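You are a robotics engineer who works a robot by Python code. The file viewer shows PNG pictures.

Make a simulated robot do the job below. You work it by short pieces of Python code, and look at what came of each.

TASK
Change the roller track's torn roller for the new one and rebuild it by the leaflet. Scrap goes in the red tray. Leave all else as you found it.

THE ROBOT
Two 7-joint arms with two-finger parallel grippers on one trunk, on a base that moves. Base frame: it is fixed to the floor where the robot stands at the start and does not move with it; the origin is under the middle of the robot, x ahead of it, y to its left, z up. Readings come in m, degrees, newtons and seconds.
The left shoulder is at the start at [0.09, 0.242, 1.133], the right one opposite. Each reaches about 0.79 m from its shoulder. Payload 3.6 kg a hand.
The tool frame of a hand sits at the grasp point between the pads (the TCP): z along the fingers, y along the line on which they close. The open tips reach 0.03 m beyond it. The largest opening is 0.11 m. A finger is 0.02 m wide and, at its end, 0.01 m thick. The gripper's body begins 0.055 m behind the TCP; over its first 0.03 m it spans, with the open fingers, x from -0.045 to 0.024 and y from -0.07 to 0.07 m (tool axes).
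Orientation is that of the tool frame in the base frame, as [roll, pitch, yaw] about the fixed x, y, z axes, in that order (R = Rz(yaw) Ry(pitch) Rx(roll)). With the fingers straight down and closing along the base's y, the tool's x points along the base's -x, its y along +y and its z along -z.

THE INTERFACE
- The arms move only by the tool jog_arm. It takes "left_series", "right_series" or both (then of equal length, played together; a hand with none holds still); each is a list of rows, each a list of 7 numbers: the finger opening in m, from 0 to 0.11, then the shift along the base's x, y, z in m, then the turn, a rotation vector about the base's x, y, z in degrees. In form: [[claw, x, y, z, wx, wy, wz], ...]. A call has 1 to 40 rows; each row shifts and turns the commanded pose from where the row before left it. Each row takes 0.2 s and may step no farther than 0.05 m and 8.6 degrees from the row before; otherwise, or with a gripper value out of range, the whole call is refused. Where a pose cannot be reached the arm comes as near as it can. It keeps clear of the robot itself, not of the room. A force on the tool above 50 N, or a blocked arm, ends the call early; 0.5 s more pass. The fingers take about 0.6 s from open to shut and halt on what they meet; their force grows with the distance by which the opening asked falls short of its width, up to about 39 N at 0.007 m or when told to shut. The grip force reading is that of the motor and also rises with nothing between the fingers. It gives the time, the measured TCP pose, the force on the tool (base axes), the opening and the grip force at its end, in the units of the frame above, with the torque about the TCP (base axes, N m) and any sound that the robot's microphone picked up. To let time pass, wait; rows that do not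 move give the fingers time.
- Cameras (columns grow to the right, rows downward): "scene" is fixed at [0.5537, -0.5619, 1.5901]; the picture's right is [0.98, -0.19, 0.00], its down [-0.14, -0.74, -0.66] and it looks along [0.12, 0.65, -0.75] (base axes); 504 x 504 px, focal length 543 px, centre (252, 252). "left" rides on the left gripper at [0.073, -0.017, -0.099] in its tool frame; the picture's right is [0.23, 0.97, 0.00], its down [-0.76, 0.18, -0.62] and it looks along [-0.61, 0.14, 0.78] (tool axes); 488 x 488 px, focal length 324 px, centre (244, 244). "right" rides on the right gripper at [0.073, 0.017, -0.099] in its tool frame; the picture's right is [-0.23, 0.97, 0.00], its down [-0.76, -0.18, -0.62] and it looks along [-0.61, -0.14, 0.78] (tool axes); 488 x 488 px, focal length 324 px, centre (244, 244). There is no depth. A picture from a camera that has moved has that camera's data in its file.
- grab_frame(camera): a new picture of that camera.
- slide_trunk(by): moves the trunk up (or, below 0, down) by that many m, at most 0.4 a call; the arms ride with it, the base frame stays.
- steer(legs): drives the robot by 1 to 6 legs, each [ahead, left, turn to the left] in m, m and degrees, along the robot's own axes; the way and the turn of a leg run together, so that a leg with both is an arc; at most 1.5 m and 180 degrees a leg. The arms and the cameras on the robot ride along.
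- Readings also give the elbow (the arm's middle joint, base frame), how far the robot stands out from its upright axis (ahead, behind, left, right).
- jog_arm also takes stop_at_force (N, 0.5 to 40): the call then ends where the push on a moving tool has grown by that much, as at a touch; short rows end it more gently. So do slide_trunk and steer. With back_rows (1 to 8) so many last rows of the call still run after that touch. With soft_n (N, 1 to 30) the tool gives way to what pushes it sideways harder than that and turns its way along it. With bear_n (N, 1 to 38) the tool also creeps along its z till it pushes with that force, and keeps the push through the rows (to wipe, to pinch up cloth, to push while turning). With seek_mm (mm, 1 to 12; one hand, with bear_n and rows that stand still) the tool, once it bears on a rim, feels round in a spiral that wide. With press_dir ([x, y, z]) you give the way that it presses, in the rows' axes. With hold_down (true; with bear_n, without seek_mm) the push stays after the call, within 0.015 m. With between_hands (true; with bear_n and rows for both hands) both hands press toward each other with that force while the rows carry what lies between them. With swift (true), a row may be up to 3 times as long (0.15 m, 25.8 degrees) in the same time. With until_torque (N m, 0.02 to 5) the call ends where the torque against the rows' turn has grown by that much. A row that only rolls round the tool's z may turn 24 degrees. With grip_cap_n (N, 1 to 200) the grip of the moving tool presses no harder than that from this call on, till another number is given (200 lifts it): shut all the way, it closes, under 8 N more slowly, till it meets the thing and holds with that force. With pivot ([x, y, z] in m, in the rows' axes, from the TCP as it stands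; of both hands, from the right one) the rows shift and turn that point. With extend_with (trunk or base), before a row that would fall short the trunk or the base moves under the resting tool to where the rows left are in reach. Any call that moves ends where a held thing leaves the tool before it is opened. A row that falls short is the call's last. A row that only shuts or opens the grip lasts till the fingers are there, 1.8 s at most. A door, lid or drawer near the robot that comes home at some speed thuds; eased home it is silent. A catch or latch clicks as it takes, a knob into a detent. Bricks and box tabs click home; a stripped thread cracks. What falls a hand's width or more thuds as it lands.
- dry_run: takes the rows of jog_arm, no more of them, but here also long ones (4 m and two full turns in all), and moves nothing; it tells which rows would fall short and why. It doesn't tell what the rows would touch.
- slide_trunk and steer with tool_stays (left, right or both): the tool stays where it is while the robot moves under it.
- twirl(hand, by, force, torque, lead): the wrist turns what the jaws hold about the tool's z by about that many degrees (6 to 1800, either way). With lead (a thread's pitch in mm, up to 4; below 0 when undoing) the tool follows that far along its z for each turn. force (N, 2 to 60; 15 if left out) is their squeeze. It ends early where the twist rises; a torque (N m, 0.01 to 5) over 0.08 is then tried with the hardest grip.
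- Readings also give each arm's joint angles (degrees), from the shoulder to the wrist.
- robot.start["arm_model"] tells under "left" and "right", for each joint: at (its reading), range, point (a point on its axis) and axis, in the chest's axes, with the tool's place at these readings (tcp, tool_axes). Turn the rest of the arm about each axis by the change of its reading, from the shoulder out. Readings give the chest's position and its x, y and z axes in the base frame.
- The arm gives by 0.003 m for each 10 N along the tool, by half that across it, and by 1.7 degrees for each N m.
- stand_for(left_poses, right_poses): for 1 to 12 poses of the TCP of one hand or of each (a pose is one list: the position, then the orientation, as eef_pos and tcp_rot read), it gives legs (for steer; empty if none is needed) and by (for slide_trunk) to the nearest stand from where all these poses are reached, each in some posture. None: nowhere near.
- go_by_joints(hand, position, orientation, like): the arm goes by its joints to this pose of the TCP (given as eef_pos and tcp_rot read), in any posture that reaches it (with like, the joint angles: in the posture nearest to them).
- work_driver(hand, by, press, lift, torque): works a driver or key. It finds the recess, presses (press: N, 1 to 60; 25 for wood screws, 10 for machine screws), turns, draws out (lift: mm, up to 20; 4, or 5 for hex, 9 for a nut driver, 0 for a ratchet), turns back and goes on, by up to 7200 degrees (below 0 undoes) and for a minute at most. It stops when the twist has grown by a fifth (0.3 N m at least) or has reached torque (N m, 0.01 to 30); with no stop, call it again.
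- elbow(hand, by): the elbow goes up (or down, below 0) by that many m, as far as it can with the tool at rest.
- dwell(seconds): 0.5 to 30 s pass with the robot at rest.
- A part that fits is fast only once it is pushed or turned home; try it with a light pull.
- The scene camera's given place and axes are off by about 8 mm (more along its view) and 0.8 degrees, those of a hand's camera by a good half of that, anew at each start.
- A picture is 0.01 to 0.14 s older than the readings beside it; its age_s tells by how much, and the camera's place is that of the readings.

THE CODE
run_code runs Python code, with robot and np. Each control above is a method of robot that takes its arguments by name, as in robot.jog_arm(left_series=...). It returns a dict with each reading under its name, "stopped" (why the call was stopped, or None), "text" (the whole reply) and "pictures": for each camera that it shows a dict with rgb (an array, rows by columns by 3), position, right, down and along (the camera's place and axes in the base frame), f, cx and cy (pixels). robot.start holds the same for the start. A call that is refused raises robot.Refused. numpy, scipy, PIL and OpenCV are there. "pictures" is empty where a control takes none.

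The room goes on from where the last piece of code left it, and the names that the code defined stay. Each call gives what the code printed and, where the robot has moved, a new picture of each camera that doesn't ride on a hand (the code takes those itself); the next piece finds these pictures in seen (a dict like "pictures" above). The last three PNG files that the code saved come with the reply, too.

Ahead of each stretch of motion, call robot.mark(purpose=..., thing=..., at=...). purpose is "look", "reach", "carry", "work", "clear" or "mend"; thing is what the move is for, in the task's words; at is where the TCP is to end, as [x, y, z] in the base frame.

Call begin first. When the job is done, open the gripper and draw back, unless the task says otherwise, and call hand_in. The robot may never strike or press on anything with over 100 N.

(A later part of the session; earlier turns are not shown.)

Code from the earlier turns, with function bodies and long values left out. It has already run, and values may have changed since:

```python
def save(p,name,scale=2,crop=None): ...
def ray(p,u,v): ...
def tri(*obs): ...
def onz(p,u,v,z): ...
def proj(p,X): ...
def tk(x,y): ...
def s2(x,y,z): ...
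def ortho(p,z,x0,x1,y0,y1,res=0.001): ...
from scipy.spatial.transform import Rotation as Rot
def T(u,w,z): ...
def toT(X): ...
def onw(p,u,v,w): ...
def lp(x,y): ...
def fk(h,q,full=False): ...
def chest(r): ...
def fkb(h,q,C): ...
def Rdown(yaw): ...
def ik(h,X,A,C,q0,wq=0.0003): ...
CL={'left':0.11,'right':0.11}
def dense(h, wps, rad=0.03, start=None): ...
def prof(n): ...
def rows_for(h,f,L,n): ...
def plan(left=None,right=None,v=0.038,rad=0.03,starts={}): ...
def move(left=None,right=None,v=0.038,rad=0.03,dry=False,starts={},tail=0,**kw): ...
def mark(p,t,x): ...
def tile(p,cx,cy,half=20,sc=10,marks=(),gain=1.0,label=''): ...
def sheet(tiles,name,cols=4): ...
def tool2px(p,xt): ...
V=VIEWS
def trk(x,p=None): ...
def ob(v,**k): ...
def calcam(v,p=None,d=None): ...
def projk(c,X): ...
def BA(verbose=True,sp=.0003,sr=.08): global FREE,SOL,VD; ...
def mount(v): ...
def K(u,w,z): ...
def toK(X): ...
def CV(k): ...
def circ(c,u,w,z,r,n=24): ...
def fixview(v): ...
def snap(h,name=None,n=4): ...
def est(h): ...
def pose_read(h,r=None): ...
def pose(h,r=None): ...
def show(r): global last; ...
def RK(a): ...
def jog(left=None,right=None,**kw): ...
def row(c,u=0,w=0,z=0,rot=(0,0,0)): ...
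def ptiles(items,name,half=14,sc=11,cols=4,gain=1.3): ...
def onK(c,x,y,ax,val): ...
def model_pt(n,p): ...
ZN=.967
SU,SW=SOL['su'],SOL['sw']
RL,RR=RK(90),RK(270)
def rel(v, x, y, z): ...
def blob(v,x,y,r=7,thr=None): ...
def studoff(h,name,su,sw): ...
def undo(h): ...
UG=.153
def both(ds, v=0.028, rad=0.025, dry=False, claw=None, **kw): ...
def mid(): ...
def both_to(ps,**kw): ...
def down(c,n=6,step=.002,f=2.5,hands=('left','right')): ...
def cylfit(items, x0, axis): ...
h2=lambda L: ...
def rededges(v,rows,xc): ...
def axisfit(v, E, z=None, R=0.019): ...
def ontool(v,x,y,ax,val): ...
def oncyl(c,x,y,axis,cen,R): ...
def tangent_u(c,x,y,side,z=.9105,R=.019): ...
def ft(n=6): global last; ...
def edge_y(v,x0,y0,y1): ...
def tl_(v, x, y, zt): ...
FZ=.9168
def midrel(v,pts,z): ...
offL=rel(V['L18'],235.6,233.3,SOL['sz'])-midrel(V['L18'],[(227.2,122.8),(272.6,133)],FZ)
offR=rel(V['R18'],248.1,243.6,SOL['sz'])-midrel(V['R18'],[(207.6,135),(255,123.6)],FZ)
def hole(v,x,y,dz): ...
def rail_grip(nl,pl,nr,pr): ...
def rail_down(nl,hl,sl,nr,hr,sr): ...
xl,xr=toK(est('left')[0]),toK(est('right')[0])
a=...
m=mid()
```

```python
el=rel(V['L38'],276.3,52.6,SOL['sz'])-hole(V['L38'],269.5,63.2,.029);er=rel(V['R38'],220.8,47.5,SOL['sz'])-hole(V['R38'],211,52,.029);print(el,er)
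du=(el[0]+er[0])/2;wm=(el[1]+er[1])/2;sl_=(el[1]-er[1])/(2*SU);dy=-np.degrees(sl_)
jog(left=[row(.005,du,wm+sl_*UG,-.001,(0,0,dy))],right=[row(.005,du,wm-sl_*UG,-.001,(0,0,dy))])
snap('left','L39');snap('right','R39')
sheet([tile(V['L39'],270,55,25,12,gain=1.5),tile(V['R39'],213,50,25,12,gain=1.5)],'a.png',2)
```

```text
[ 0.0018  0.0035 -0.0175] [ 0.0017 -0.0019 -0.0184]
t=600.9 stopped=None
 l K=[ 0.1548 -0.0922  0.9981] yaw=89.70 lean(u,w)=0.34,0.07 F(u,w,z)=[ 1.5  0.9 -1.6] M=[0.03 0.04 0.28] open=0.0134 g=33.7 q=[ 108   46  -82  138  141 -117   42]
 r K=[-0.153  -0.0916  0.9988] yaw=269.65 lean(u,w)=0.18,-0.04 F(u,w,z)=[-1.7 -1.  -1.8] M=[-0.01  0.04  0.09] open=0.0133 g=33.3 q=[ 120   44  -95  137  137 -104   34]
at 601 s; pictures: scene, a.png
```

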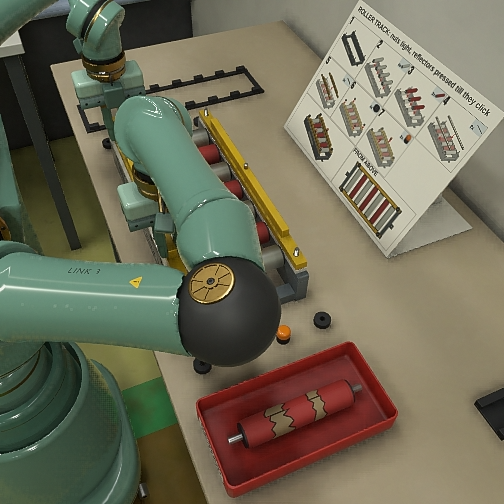

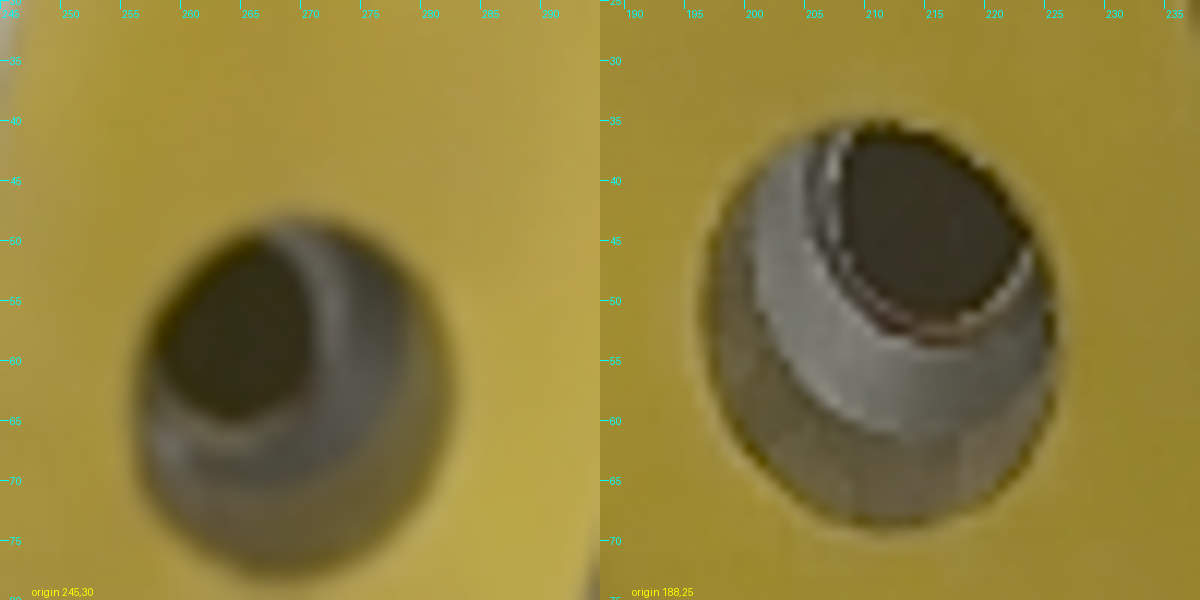

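```python
rail_down('L39',(269.5,63.2),(263.6,56.2),'R39',(211,52),(215.6,42.3))
snap('left','L40');snap('right','R40')
sheet([tile(V['L40'],273,55,40,6,gain=1.3),tile(V['R40'],205,50,40,6,gain=1.3)],'a.png',2)
```

```text
[-0.0004 -0.0011 -0.0163] [-0.0004 -0.0006 -0.0172]
t=604.0 stopped=stopped in row 13 (left hand): the force on the tool changed by as much as was asked; the commanded pose now lies on the row's line, as far along as the tool got
 l K=[ 0.1548 -0.092   0.9664] yaw=89.59 lean(u,w)=0.27,0.09 F(u,w,z)=[ 2.1  0.7 -1.1] M=[0.03 0.52 0.27] open=0.0135 g=32.7 q=[ 103   46  -84  139  134 -115   41]
 r K=[-0.1529 -0.0936  0.968 ] yaw=269.81 lean(u,w)=0.15,0.01 F(u,w,z)=[-0.4 -1.2  1.5] M=[-0.06 -0.42 -0.04] open=0.0134 g=33.5 q=[ 115   44  -97  138  130 -102   35]
 | stopped in row 13 (left hand): the force on the tool changed by as much as was asked; the commanded pose now lies on the row's line, as far along as the tool got
at 604 s; pictures: scene, a.png
```

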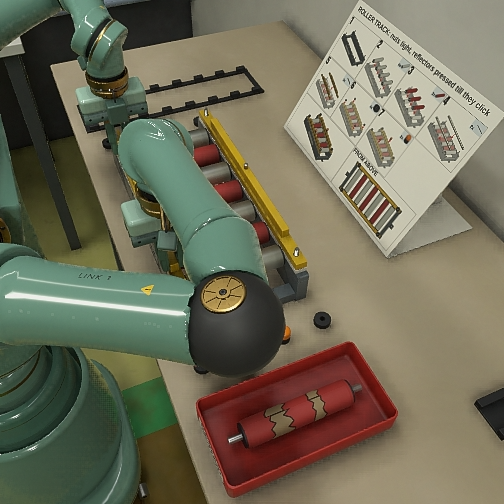

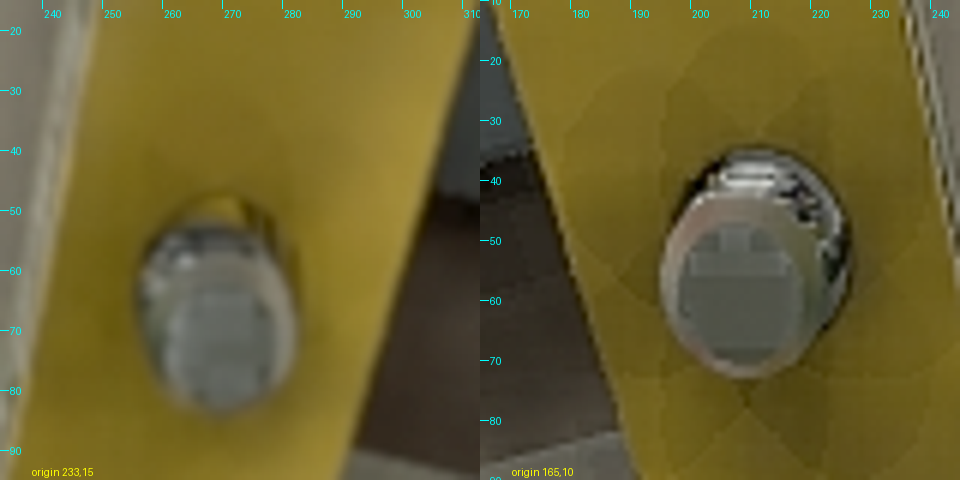

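```python
jog(left=[row(.005,0,-.0005,-.0003),row(.027)],right=[row(.005,0,0,0),row(.027)])
xl,xr=toK(est('left')[0]),toK(est('right')[0])
mark('reach','near nuts',K(.29,-.10,.8845))
a=dict(left=[(K(xl[0],xl[1],1.0),None,None),(K(.29,-.10,1.0),RL,.038),(K(.29,-.10,.902),None,None)],
       right=[(K(xr[0],xr[1],1.0),None,None),(K(-.29,-.0995,1.0),RR,.038),(K(-.29,-.0995,.902),None,None)])
move(**a,v=.033,rad=.02)
def nutc(v,name=None,z=None,guess=None):
    # centre of the nut's top face, from its dark outline (side extremes and far rim)
    return tile(v,243,185,50,6,gain=1.5,label=name or '')
snap('left','L41');snap('right','R41')
sheet([nutc(V['L41']),nutc(V['R41'])],'a.png',2)
```

```text
t=604.6 stopped=None
 l K=[ 0.1539 -0.0952  0.9673] yaw=89.14 lean(u,w)=0.27,0.07 F(u,w,z)=[-0.3 -0.3 -0.7] M=[-0.01 -0.01 -0.01] open=0.0277 g=0.0 q=[ 103   46  -84  139  134 -115   41]
 r K=[-0.153  -0.0939  0.9668] yaw=269.29 lean(u,w)=0.16,-0.04 F(u,w,z)=[ 0.2 -0.4  0.2] M=[-0.01  0.03  0.01] open=0.0276 g=0.1 q=[ 115   44  -97  138  130 -102   35]
t=607.3 stopped=None
 l K=[ 0.2905 -0.0988  0.9008] yaw=90.12 lean(u,w)=0.06,-0.19 F(u,w,z)=[0.5 0.1 0.3] M=[-0.    0.02  0.03] open=0.0374 g=0.0 q=[  87   78  -84  142  116 -106    8]
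 r K=[-0.2899 -0.0998  0.9036] yaw=270.14 lean(u,w)=0.04,-0.15 F(u,w,z)=[ 0.1 -0.1  0.4] M=[-0.01  0.01 -0.02] open=0.0378 g=0.1 q=[ 103   75 -100  142  115 -102    8]
at 607 s; pictures: scene, a.png
```

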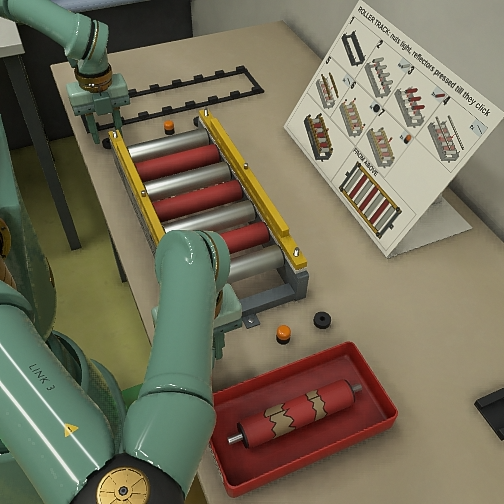

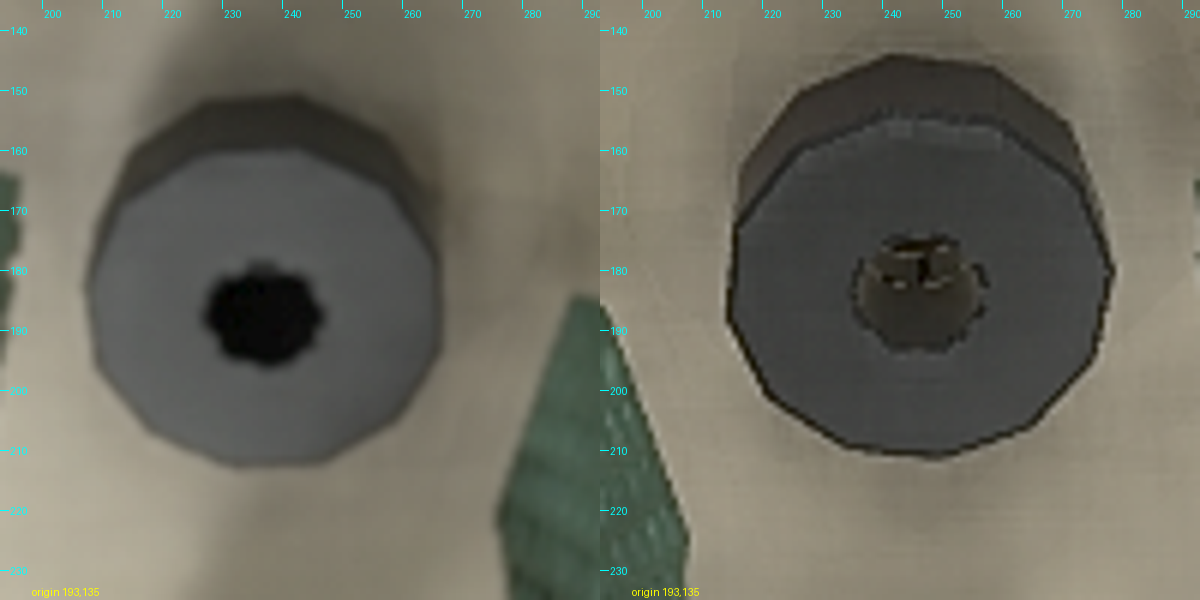

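```python
def nut_grip(nl,pl,nr,pr):
    dl=rel(V[nl],*pl,.8696);dr=rel(V[nr],*pr,.8696);print(dl,dr)
    xl,xr=toK(est('left')[0]),toK(est('right')[0])
    cl=np.array([dl[0],dl[1],.8845-xl[2]]);cr=np.array([dr[0],dr[1],.8845-xr[2]])
    jog(left=[row(.036,*cl/2)]*2+[row(.036),row(.019)],right=[row(.036,*cr/2)]*2+[row(.036),row(.019)])
def nut_carry(w):
    xl,xr=toK(est('left')[0]),toK(est('right')[0])
    move(left=[(K(xl[0],xl[1],1.0),None,None),(K(SU,w,1.0),RL,None),(K(SU,w,.988),None,None)],right=[(K(xr[0],xr[1],1.0),None,None),(K(-SU,w,1.0),RR,None),(K(-SU,w,.988),None,None)],v=.03,rad=.025)
nut_grip('L41',(237,187.4),'R41',(246.3,184))
mark('carry','near nuts',K(SU,-SW,.974))
nut_carry(-SW)
snap('left','L42');snap('right','R42')
sheet([tile(V[k],243,160,85,5,gain=1.5) for k in ('L42','R42')],'a.png',2)
```

```text
[-0.0001 -0.0009 -0.0314] [-0.0011  0.     -0.0342]
t=609.0 stopped=None
 l K=[ 0.29   -0.1011  0.8835] yaw=90.04 lean(u,w)=-0.09,0.12 F(u,w,z)=[ 0.3 -0.4  0. ] M=[-0.    0.01 -0.01] open=0.0265 g=38.6 q=[  84   78  -85  142  111 -103    7]
 r K=[-0.2911 -0.0993  0.8848] yaw=270.20 lean(u,w)=-0.11,-0.32 F(u,w,z)=[-0.8  0.1  0.7] M=[-0.04  0.    0.  ] open=0.0265 g=31.4 q=[ 100   75 -101  141  110  -99    6]
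t=611.4 stopped=None
 l K=[ 0.205  -0.0936  0.9889] yaw=90.11 lean(u,w)=-0.13,0.09 F(u,w,z)=[-0.7  0.1 -0.3] M=[0.02 0.   0.01] open=0.0265 g=38.5 q=[ 104   58  -80  141  140 -119   34]
 r K=[-0.2041 -0.0919  0.9868] yaw=270.14 lean(u,w)=0.18,0.09 F(u,w,z)=[-0.4  0.4  0.2] M=[-0.02 -0.05  0.  ] open=0.0265 g=31.2 q=[ 117   56  -95  140  136 -107   27]
at 611 s; pictures: scene, a.png
```

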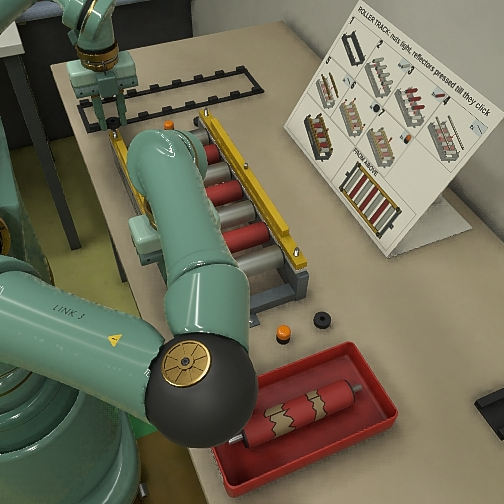

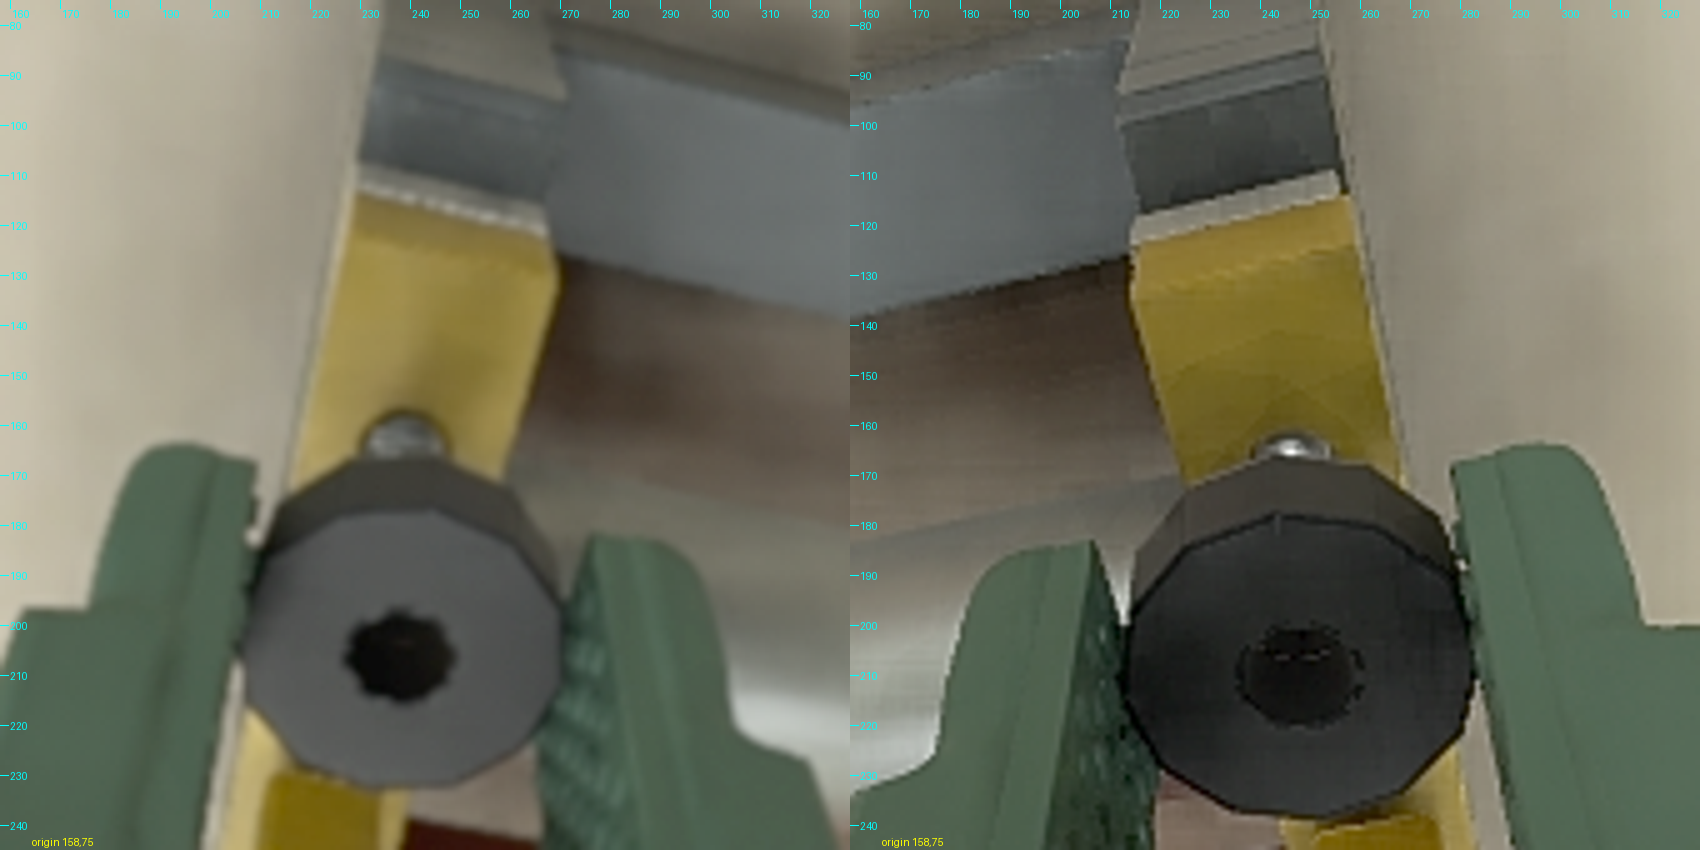

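```python
def nut_err(n,corners,foot,hl,side):
    v=V[n];off=offL if side>0 else offR
    s1=midrel(v,corners,FZ)+off*[1,0,1];f=rel(v,*foot,.9384)-[side*.0042,0,0];h=hole(v,*hl,.0147)
    print(n,'stud by frame',s1,'by foot',f,'nut',h);return (s1+f)/2-h
el=nut_err('L42',[(232.2,86),(271.6,94.8)],(239.3,157.7),(238.2,206.3),1)
er=nut_err('R42',[(211,94.2),(251.6,84.2)],(245.6,161.3),(248,209.7),-1);print(el,er)
```

```text
L42 stud by frame [ 0.00125 -0.0008  -0.0354 ] by foot [ 0.0017 -0.0011 -0.0499] nut [ 0.0004 -0.0002 -0.0147]
R42 stud by frame [-0.0005   0.00015 -0.0342 ] by foot [-0.0004 -0.0005 -0.0487] nut [-0.0006 -0.0002 -0.0147]
[ 0.001075 -0.00075  -0.02795 ] [ 0.00015   0.000025 -0.02675 ]
at 611 s; pictures: none, as the robot has not moved
```

```python
def nut_down(el,er):
    rest=[row(.019,z=-.002)]*10
    return jog(left=[row(.019,el[0],el[1],-.001)]+rest,right=[row(.019,er[0],er[1],-.001)]+rest,stop_at_force=4)
nut_down(el,er)
snap('left','L43');snap('right','R43')
sheet([tile(V[k],243,175,70,5,gain=1.5) for k in ('L43','R43')],'a.png',2)
```

```text
t=613.2 stopped=stopped in row 7 (left hand): the force on the tool changed by as much as was asked; the commanded pose now lies on the row's line, as far along as the tool got
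 l K=[ 0.206  -0.094   0.9803] yaw=90.04 lean(u,w)=-0.27,0.19 F(u,w,z)=[-2.1  1.2 -0.7] M=[-0.03 -0.02 -0.04] open=0.0265 g=38.6 q=[ 102   58  -80  141  138 -118   34]
 r K=[-0.2055 -0.093   0.978 ] yaw=270.07 lean(u,w)=0.15,0.19 F(u,w,z)=[-0.2  0.4 -0.6] M=[ 0.02 -0.04 -0.02] open=0.0265 g=31.6 q=[ 115   56  -95  140  133 -106   27]
 | stopped in row 7 (left hand): the force on the tool changed by as much as was asked; the commanded pose now lies on the row's line, as far along as the tool got
at 613 s; pictures: scene, a.png
```

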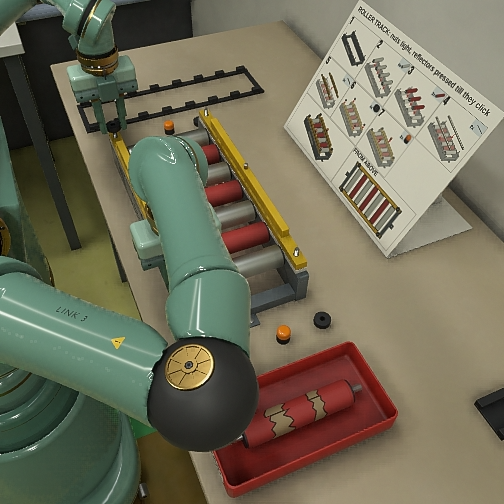

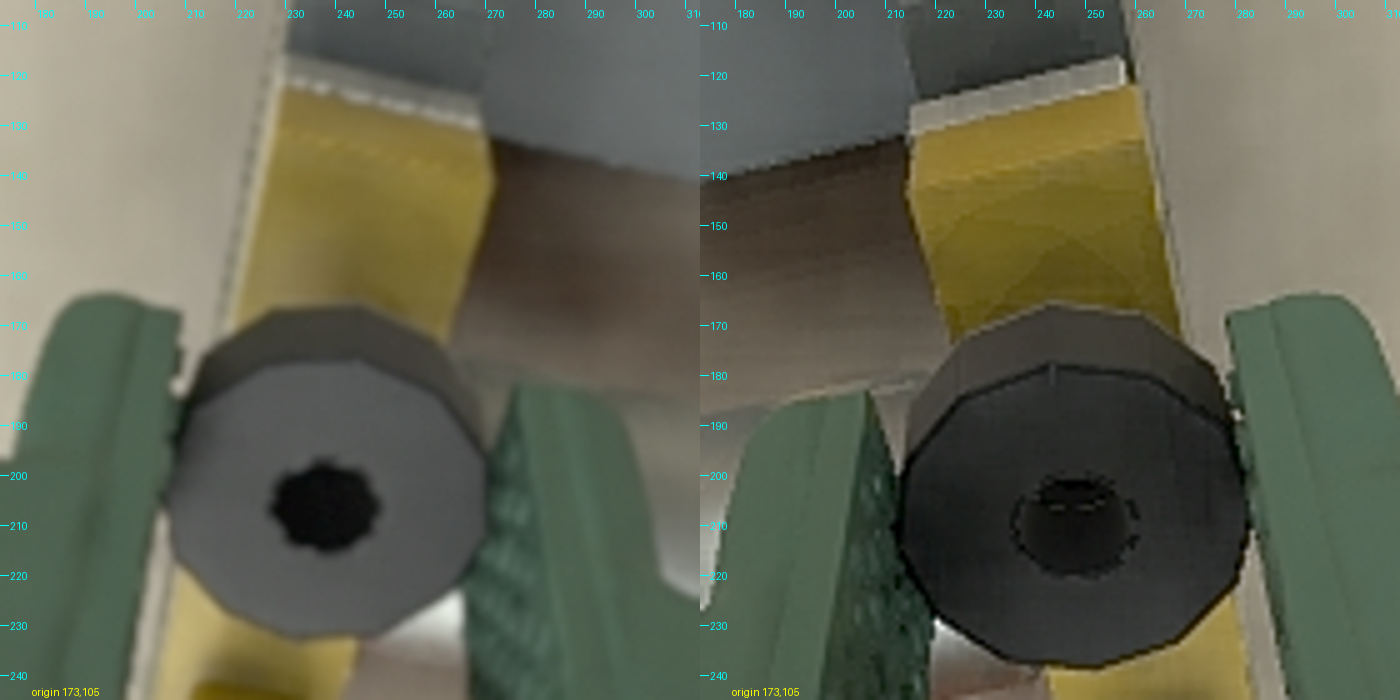

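```python
jog(left=[row(.019,-.0007,.0004,-.0015)]+[row(.019,z=-.0017)]*5,right=[row(.019,z=-.001)]+[row(.019,z=-.0013)]*5,stop_at_force=5)
```

```text
t=614.8 stopped=stopped in row 5 (right hand): the force on the tool changed by as much as was asked; the commanded pose now lies on the row's line, as far along as the tool got
 l K=[ 0.2061 -0.0928  0.9754] yaw=90.08 lean(u,w)=-0.12,0.00 F(u,w,z)=[-0.4 -2.4 -0.8] M=[ 0.09 -0.02  0.01] open=0.0265 g=38.6 q=[ 101   58  -80  141  137 -118   34]
 r K=[-0.2046 -0.0926  0.973 ] yaw=270.15 lean(u,w)=0.06,0.18 F(u,w,z)=[-0.5  1.2 -1.6] M=[ 0.04 -0.06 -0.04] open=0.0265 g=31.8 q=[ 114   56  -96  141  132 -106   28]
 | stopped in row 5 (right hand): the force on the tool changed by as much as was asked; the commanded pose now lies on the row's line, as far along as the tool got
at 615 s; pictures: scene
```

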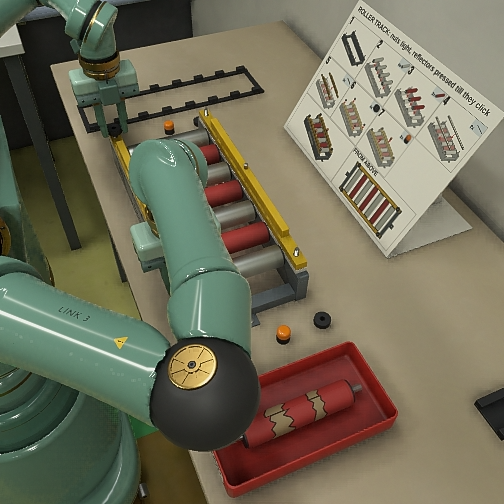

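```python
jog(left=[row(.019,0,-.0004,-.0013),row(.019,z=-.0012),row(.019),row(.019)],right=[row(.019,0,.0002,-.0006),row(.019,z=-.0006),row(.019),row(.019)])
mark('work','near right nut',K(-SU,-SW,ZN))
r=robot.twirl(hand='right',by=1800,force=20,torque=0.45,lead=1.5);show(r)
snap('right','R44');sheet([tile(V['R44'],244,195,70,5,gain=1.5)],'a.png')
```

```text
t=615.7 stopped=None
 l K=[ 0.2057 -0.0931  0.9738] yaw=90.10 lean(u,w)=-0.10,0.12 F(u,w,z)=[ 0.3 -0.   0.8] M=[-0.01 -0.01 -0.02] open=0.0265 g=38.2 q=[ 101   58  -80  141  136 -118   33]
 r K=[-0.2046 -0.0925  0.973 ] yaw=270.16 lean(u,w)=0.11,0.14 F(u,w,z)=[0.5 0.1 1.2] M=[ 0.06 -0.07  0.05] open=0.0265 g=31.2 q=[ 114   56  -96  140  132 -106   27]
t=680.7 stopped=None
 l K=[ 0.2057 -0.0935  0.9738] yaw=90.09 lean(u,w)=-0.11,0.13 F(u,w,z)=[-0.4  0.   1.3] M=[-0.    0.01  0.02] open=0.0265 g=38.1 q=[ 101   58  -80  141  136 -118   34]
 r K=[-0.2045 -0.0919  0.9682] yaw=118.74 lean(u,w)=-0.94,0.03 F(u,w,z)=[ 0.4  0.4 -0.4] M=[-0.01 -0.02  0.  ] open=0.0427 g=0.0 q=[ 138   50 -123  140  127  -85  167]
 | fingers rolled: 1230.0 | strokes: 8
at 681 s; pictures: scene, a.png
```

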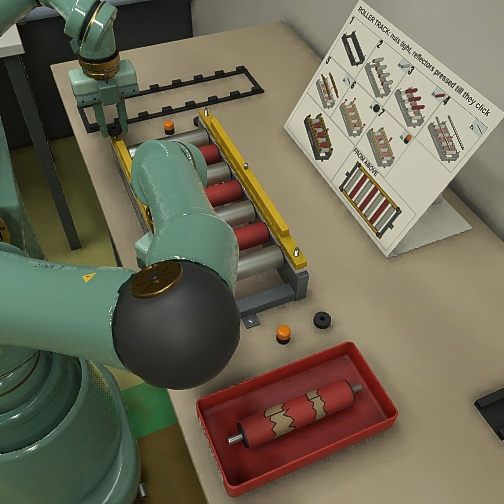

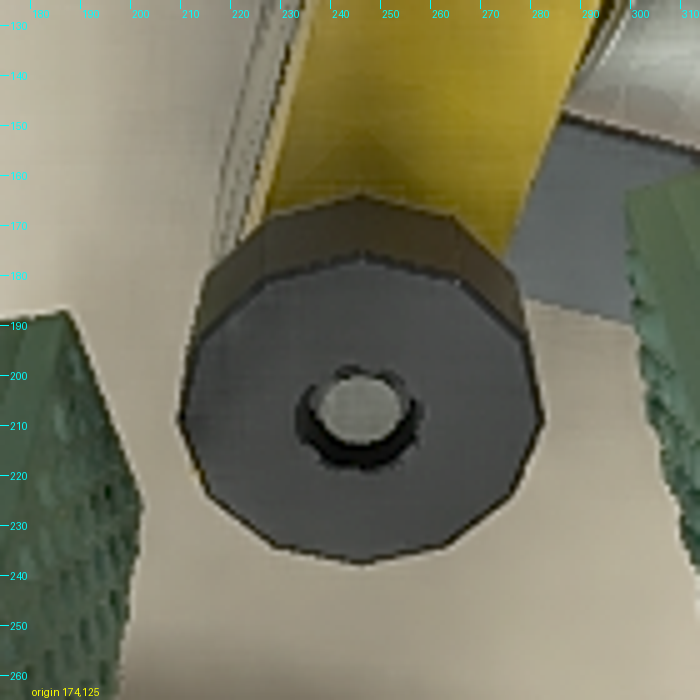

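```python
r=robot.twirl(hand='right',by=720,force=20,torque=0.45,lead=1.5);show(r)
snap('right','R45');sheet([tile(V['R45'],244,195,70,5,gain=1.5),tile(V['R13'],244,195,70,5,gain=1.5)],'a.png')
```

```text
t=713.6 stopped=the twist at the wrist rose to the torque asked for
 l K=[ 0.2057 -0.0935  0.9738] yaw=90.09 lean(u,w)=-0.11,0.13 F(u,w,z)=[0.1 0.2 1.6] M=[ 0.02 -0.03  0.03] open=0.0265 g=38.8 q=[ 101   58  -80  141  136 -118   34]
 r K=[-0.2042 -0.0932  0.9666] yaw=208.80 lean(u,w)=-0.90,-0.47 F(u,w,z)=[ 0.5 -0.4 -0.5] M=[-0.03  0.01  0.03] open=0.0408 g=0.1 q=[ 126   53 -109  140  129  -96   84]
 | fingers rolled: 263.0 | strokes: 4 | stopped: the twist at the wrist rose to the torque asked for
at 714 s; pictures: scene, a.png
```

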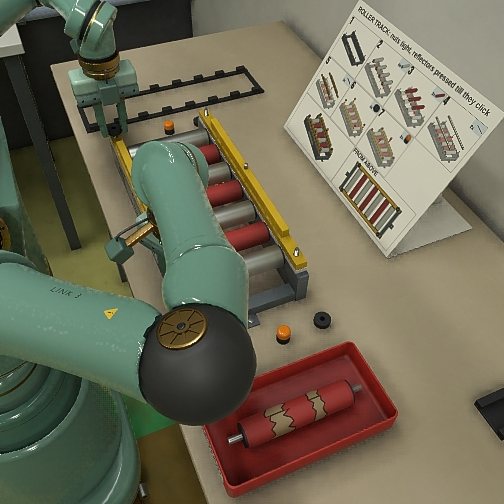

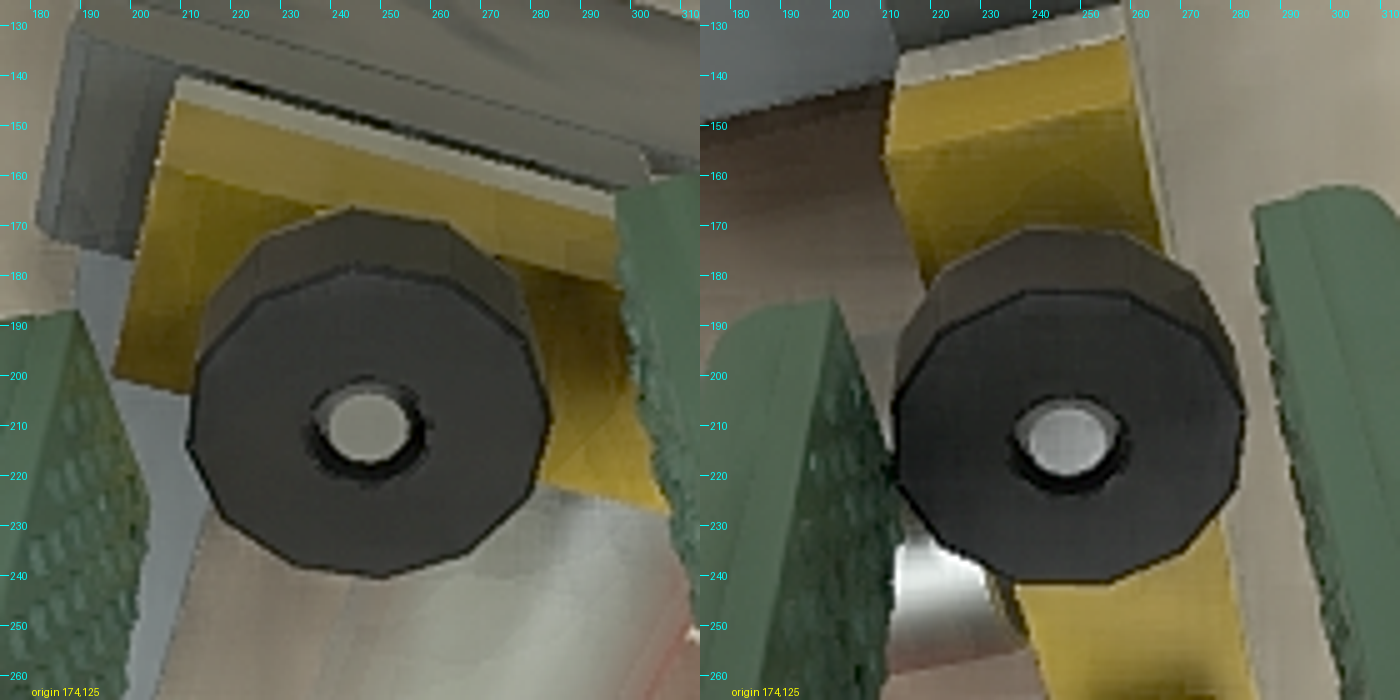

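```python
def tighten(h):
    tot=0
    for i in range(2):
        r=robot.twirl(hand=h,by=1800 if i==0 else 720,force=20,torque=0.45,lead=1.5);show(r)
        if r['stopped']: break
mark('work','near left nut',K(SU,-SW,ZN))
tighten('left')
snap('left','L45');sheet([tile(V['L45'],242,195,70,5,gain=1.5),tile(V['L13'],242,195,70,5,gain=1.5)],'a.png')
```

```text
t=780.2 stopped=None
 l K=[ 0.2051 -0.0932  0.9679] yaw=229.44 lean(u,w)=0.32,0.30 F(u,w,z)=[ 0.4 -0.5  0.6] M=[-0.02 -0.   -0.03] open=0.0418 g=0.1 q=[  81   54  -60  142  144 -137 -174]
 r K=[-0.204  -0.0931  0.9665] yaw=208.81 lean(u,w)=-0.91,-0.48 F(u,w,z)=[ 0.5 -0.2  0.6] M=[ 0.01  0.01 -0.02] open=0.0408 g=0.2 q=[ 126   53 -109  140  129  -96   84]
 | fingers rolled: 1300.0 | strokes: 8
t=813.0 stopped=the twist at the wrist rose to the torque asked for
 l K=[ 0.205  -0.0942  0.9684] yaw=306.70 lean(u,w)=0.48,-0.16 F(u,w,z)=[ 0.3 -0.1  0.4] M=[-0.01  0.01  0.02] open=0.0418 g=0.1 q=[  96   57  -76  142  137 -122 -107]
 r K=[-0.204  -0.0932  0.9666] yaw=208.80 lean(u,w)=-0.91,-0.47 F(u,w,z)=[-0.1  0.3 -0.6] M=[-0.01 -0.03 -0.02] open=0.0408 g=0.1 q=[ 126   53 -109  140  129  -96   84]
 | fingers rolled: 271.0 | strokes: 4 | stopped: the twist at the wrist rose to the torque asked for
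at 813 s; pictures: scene, a.png
```

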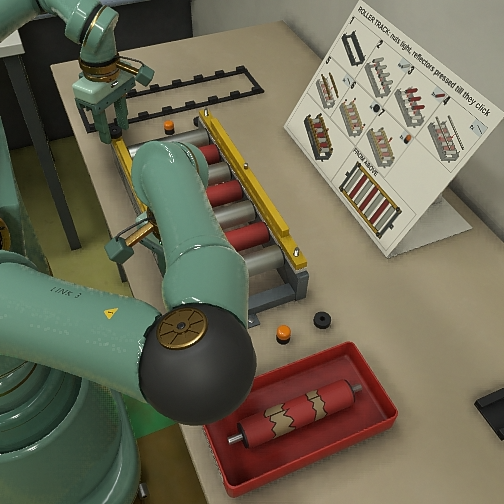

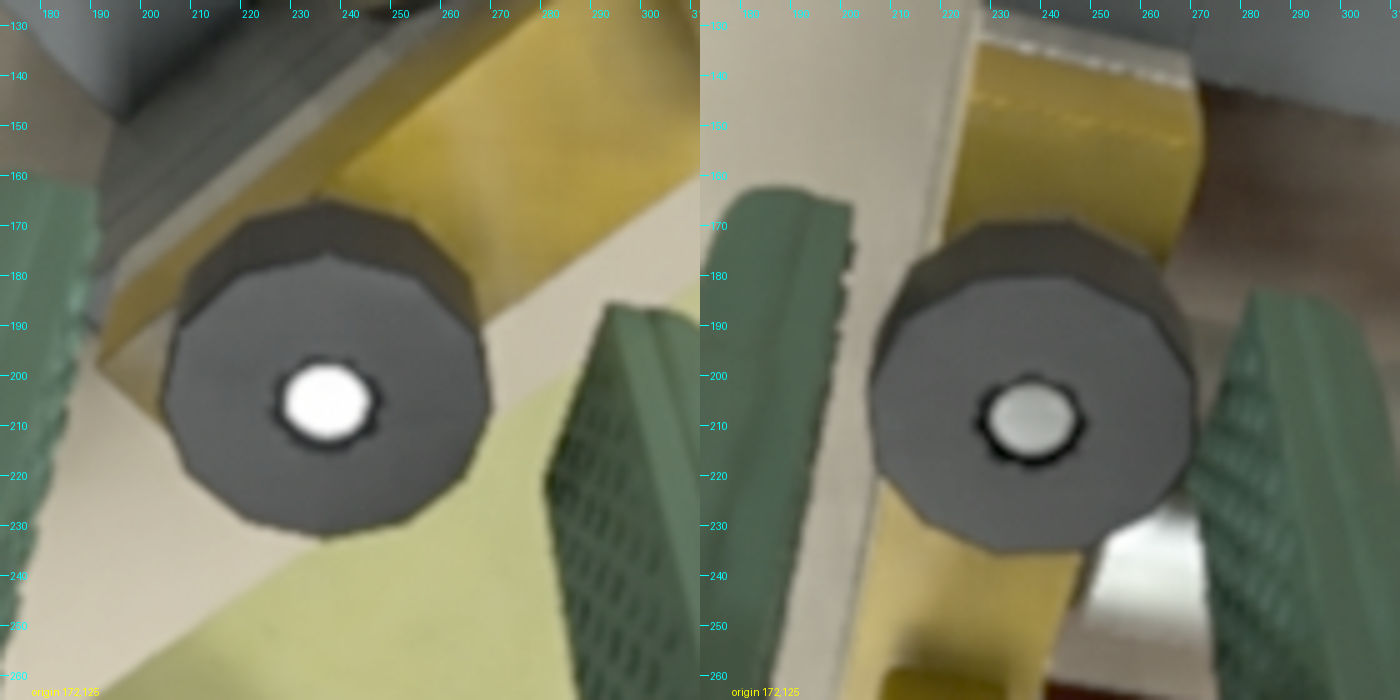

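```python
CL.update(left=.0418,right=.0408)
xl,xr=toK(est('left')[0]),toK(est('right')[0])
mark('reach','far nuts',K(.29,.105,.8845))
a=dict(left=[(K(xl[0],xl[1],1.005),None,None),(K(.25,0,1.01),RK(20),None),(K(.29,.1066,.99),RK(85),.038),(K(.29,.1066,.95),RL,None),(K(.29,.1066,.902),None,None)],
       right=[(K(xr[0],xr[1],1.005),None,None),(K(-.29,.104,1.0),RR,.038),(K(-.29,.104,.902),None,None)])
move(**a,v=.04,rad=.02,dry=True);move(**a,v=.04,rad=.02)
snap('left','L46');snap('right','R46')
sheet([nutc(V['L46']),nutc(V['R46'])],'a.png',2)
```

```text
23 every row is in reach
t=818.0 stopped=None
 l K=[0.2905 0.1068 0.9014] yaw=89.75 lean(u,w)=0.03,-0.31 F(u,w,z)=[-0.3 -0.9  0.6] M=[-0.02  0.04 -0.01] open=0.0389 g=0.1 q=[ 102   51  -97   93  121 -100  -17]
 r K=[-0.2896  0.1033  0.9024] yaw=270.10 lean(u,w)=0.14,0.01 F(u,w,z)=[-0.6  0.3 -0.1] M=[-0.03  0.    0.  ] open=0.0380 g=0.1 q=[  98   50  -91   94  120 -104  -14]
at 818 s; pictures: scene, a.png
```

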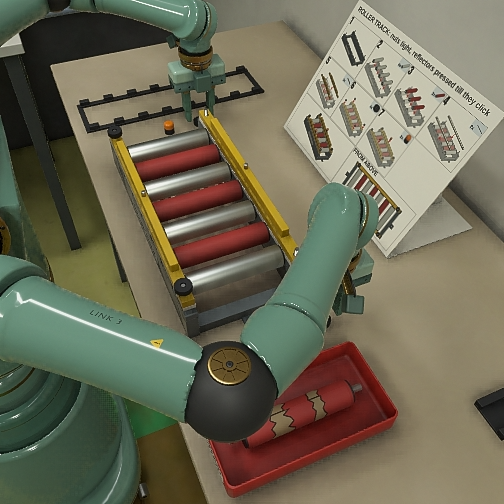

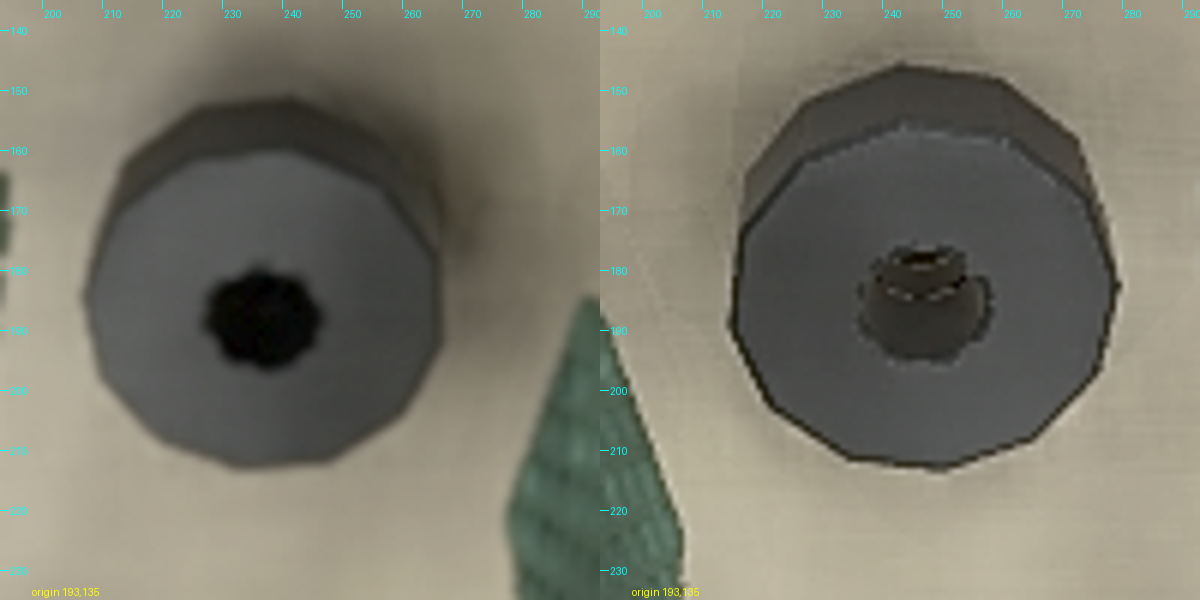

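```python
nut_grip('L46',(236.8,188),'R46',(247.1,185.6))
mark('carry','far nuts',K(SU,SW,.974))
nut_carry(SW)
snap('left','L47');snap('right','R47')
sheet([tile(V[k],243,160,85,5,gain=1.5) for k in ('L47','R47')],'a.png',2)
```

```text
[-0.0007 -0.0009 -0.0319] [-0.0011 -0.0002 -0.0326]
t=819.8 stopped=None
 l K=[0.2898 0.1064 0.8844] yaw=89.78 lean(u,w)=-0.11,0.10 F(u,w,z)=[ 0.6 -0.3  0.6] M=[0.03 0.02 0.02] open=0.0267 g=38.5 q=[101  51 -99  93 118 -96 -18]
 r K=[-0.291   0.1042  0.8848] yaw=270.14 lean(u,w)=0.15,0.01 F(u,w,z)=[0.3 0.1 0.4] M=[0.   0.   0.02] open=0.0267 g=38.1 q=[  96   50  -91   93  118 -102  -15]
t=822.2 stopped=None
 l K=[0.205  0.0943 0.9881] yaw=89.87 lean(u,w)=0.48,-0.12 F(u,w,z)=[ 0.4  0.6 -0.4] M=[ 0.01  0.05 -0.01] open=0.0267 g=38.6 q=[ 114   42  -99   97  134 -108   -1]
 r K=[-0.206   0.0938  0.9873] yaw=270.15 lean(u,w)=0.13,-0.08 F(u,w,z)=[-0.2 -0.1 -0.7] M=[ 0.02 -0.02 -0.01] open=0.0267 g=39.3 q=[ 110   40  -92   96  134 -112    2]
at 822 s; pictures: scene, a.png
```

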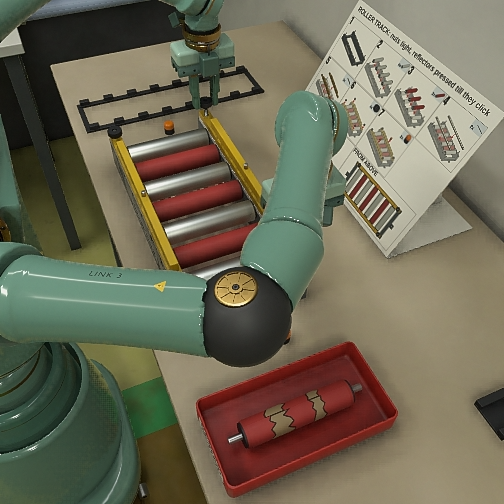

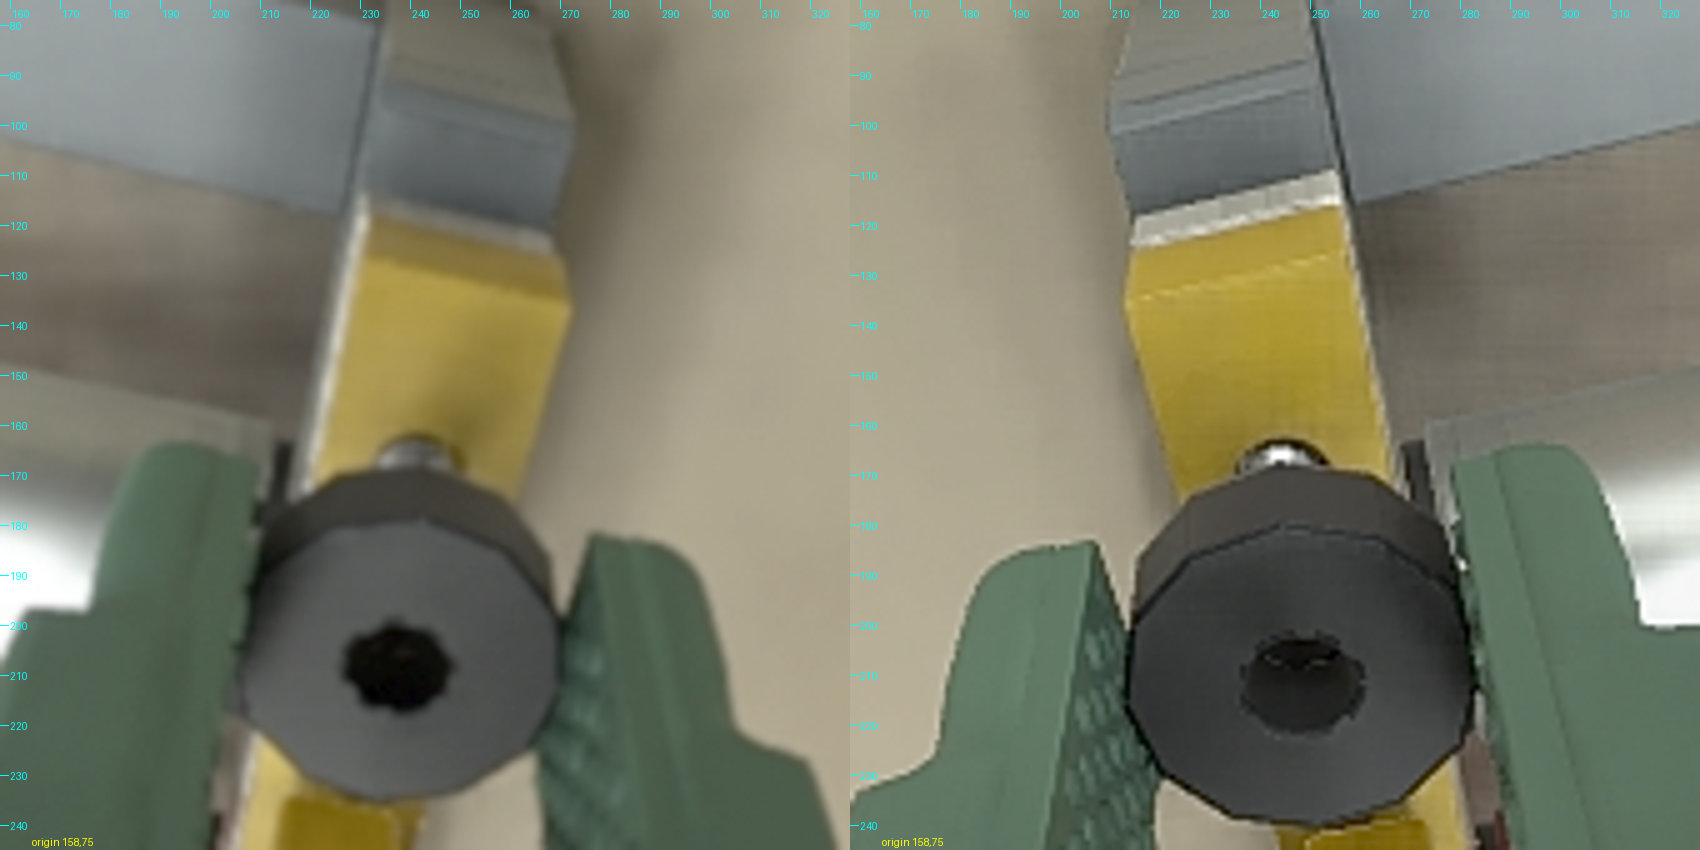

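```python
el=nut_err('L47',[(233.3,90.6),(273,99.2)],(241.6,162.5),(237.6,208.2),1)+[-.0005,0,0]
er=nut_err('R47',[(209.5,96.4),(250.6,86.4)],(243.8,163.7),(248.6,211.3),-1)+[0,.0002,0];print(el,er)
rv=Rot.from_matrix(RL@est('left')[1].T).as_rotvec(degrees=True);print(rv)
rest=[row(.019,z=-.002)]*8
jog(left=[row(.019,el[0]+.0002,el[1],-.001,rv)]+rest,right=[row(.019,er[0],er[1],-.0005)]+rest,stop_at_force=6)
```

```text
L47 stud by frame [ 0.0002   0.00015 -0.035  ] by foot [ 0.0002  0.0002 -0.0495] nut [-0.0004 -0.0003 -0.0147]
R47 stud by frame [ 0.00025  0.00075 -0.0341 ] by foot [ 0.0005  0.0004 -0.0486] nut [ 0.0001 -0.0004 -0.0147]
[ 0.0001    0.000475 -0.02755 ] [ 0.000275  0.001175 -0.02665 ]
[-0.44353354 -0.22634789  0.12760607]
t=824.8 stopped=stopped in row 9 (left hand): the force on the tool changed by as much as was asked; the commanded pose now lies on the row's line, as far along as the tool got
 l K=[0.2063 0.0954 0.9739] yaw=90.33 lean(u,w)=-0.10,0.10 F(u,w,z)=[ 3.2  0.1 -0.1] M=[ 0.05  0.05 -0.01] open=0.0266 g=38.8 q=[ 113   42 -100   97  131 -105   -2]
 r K=[-0.2053  0.0943  0.9728] yaw=270.11 lean(u,w)=0.10,-0.01 F(u,w,z)=[-0.9 -1.3  2.4] M=[ 0.03 -0.    0.01] open=0.0267 g=38.9 q=[ 109   40  -94   96  131 -110    1]
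 | stopped in row 9 (left hand): the force on the tool changed by as much as was asked; the commanded pose now lies on the row's line, as far along as the tool got
at 825 s; pictures: scene
```

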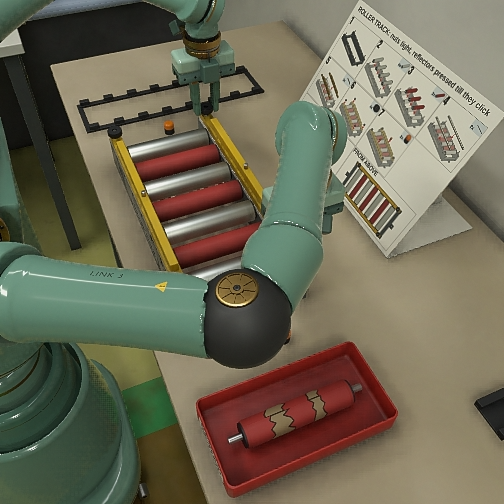

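```python
jog(left=[row(.019,.0006,0,-.0008),row(.019),row(.019)])
mark('work','far right nut',K(-SU,SW,ZN))
tighten('right')
snap('right','R48');sheet([tile(V['R48'],244,195,70,5,gain=1.5),tile(V['R9'],244,195,70,5,gain=1.5)],'a.png')
```

```text
t=825.5 stopped=None
 l K=[0.2063 0.0954 0.974 ] yaw=90.33 lean(u,w)=-0.10,0.11 F(u,w,z)=[2.4 0.3 2.1] M=[0.04 0.09 0.03] open=0.0266 g=38.2 q=[ 113   42 -100   97  131 -105   -2]
 r K=[-0.2053  0.0943  0.9728] yaw=270.12 lean(u,w)=0.10,-0.01 F(u,w,z)=[-0.6 -1.   1.2] M=[-0.02 -0.01 -0.03] open=0.0267 g=38.1 q=[ 109   40  -94   96  131 -110    0]
t=891.0 stopped=None
 l K=[0.2063 0.0954 0.9739] yaw=90.29 lean(u,w)=-0.11,0.14 F(u,w,z)=[ 3.9 -0.1  2.9] M=[ 0.01  0.04 -0.04] open=0.0266 g=38.9 q=[ 113   42 -100   97  131 -105   -2]
 r K=[-0.2058  0.0943  0.9684] yaw=89.11 lean(u,w)=0.26,-0.61 F(u,w,z)=[ 0.1 -0.2  0.3] M=[0.01 0.01 0.02] open=0.0415 g=0.0 q=[ 128   35 -123   96  137  -86  167]
 | fingers rolled: 1260.0 | strokes: 8
t=923.4 stopped=the twist at the wrist rose to the torque asked for
 l K=[0.2062 0.0954 0.9739] yaw=90.28 lean(u,w)=-0.11,0.14 F(u,w,z)=[ 3.2 -1.   1.9] M=[ 0.02  0.04 -0.03] open=0.0266 g=38.3 q=[ 113   42 -100   97  131 -105   -2]
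 r K=[-0.2044  0.0957  0.9678] yaw=214.00 lean(u,w)=0.01,-0.75 F(u,w,z)=[-0.   0.1  0.5] M=[-0.01  0.02 -0.01] open=0.0409 g=0.0 q=[ 110   40  -97   96  131 -107   55]
 | fingers rolled: 230.0 | strokes: 4 | stopped: the twist at the wrist rose to the torque asked for
at 923 s; pictures: scene, a.png
```

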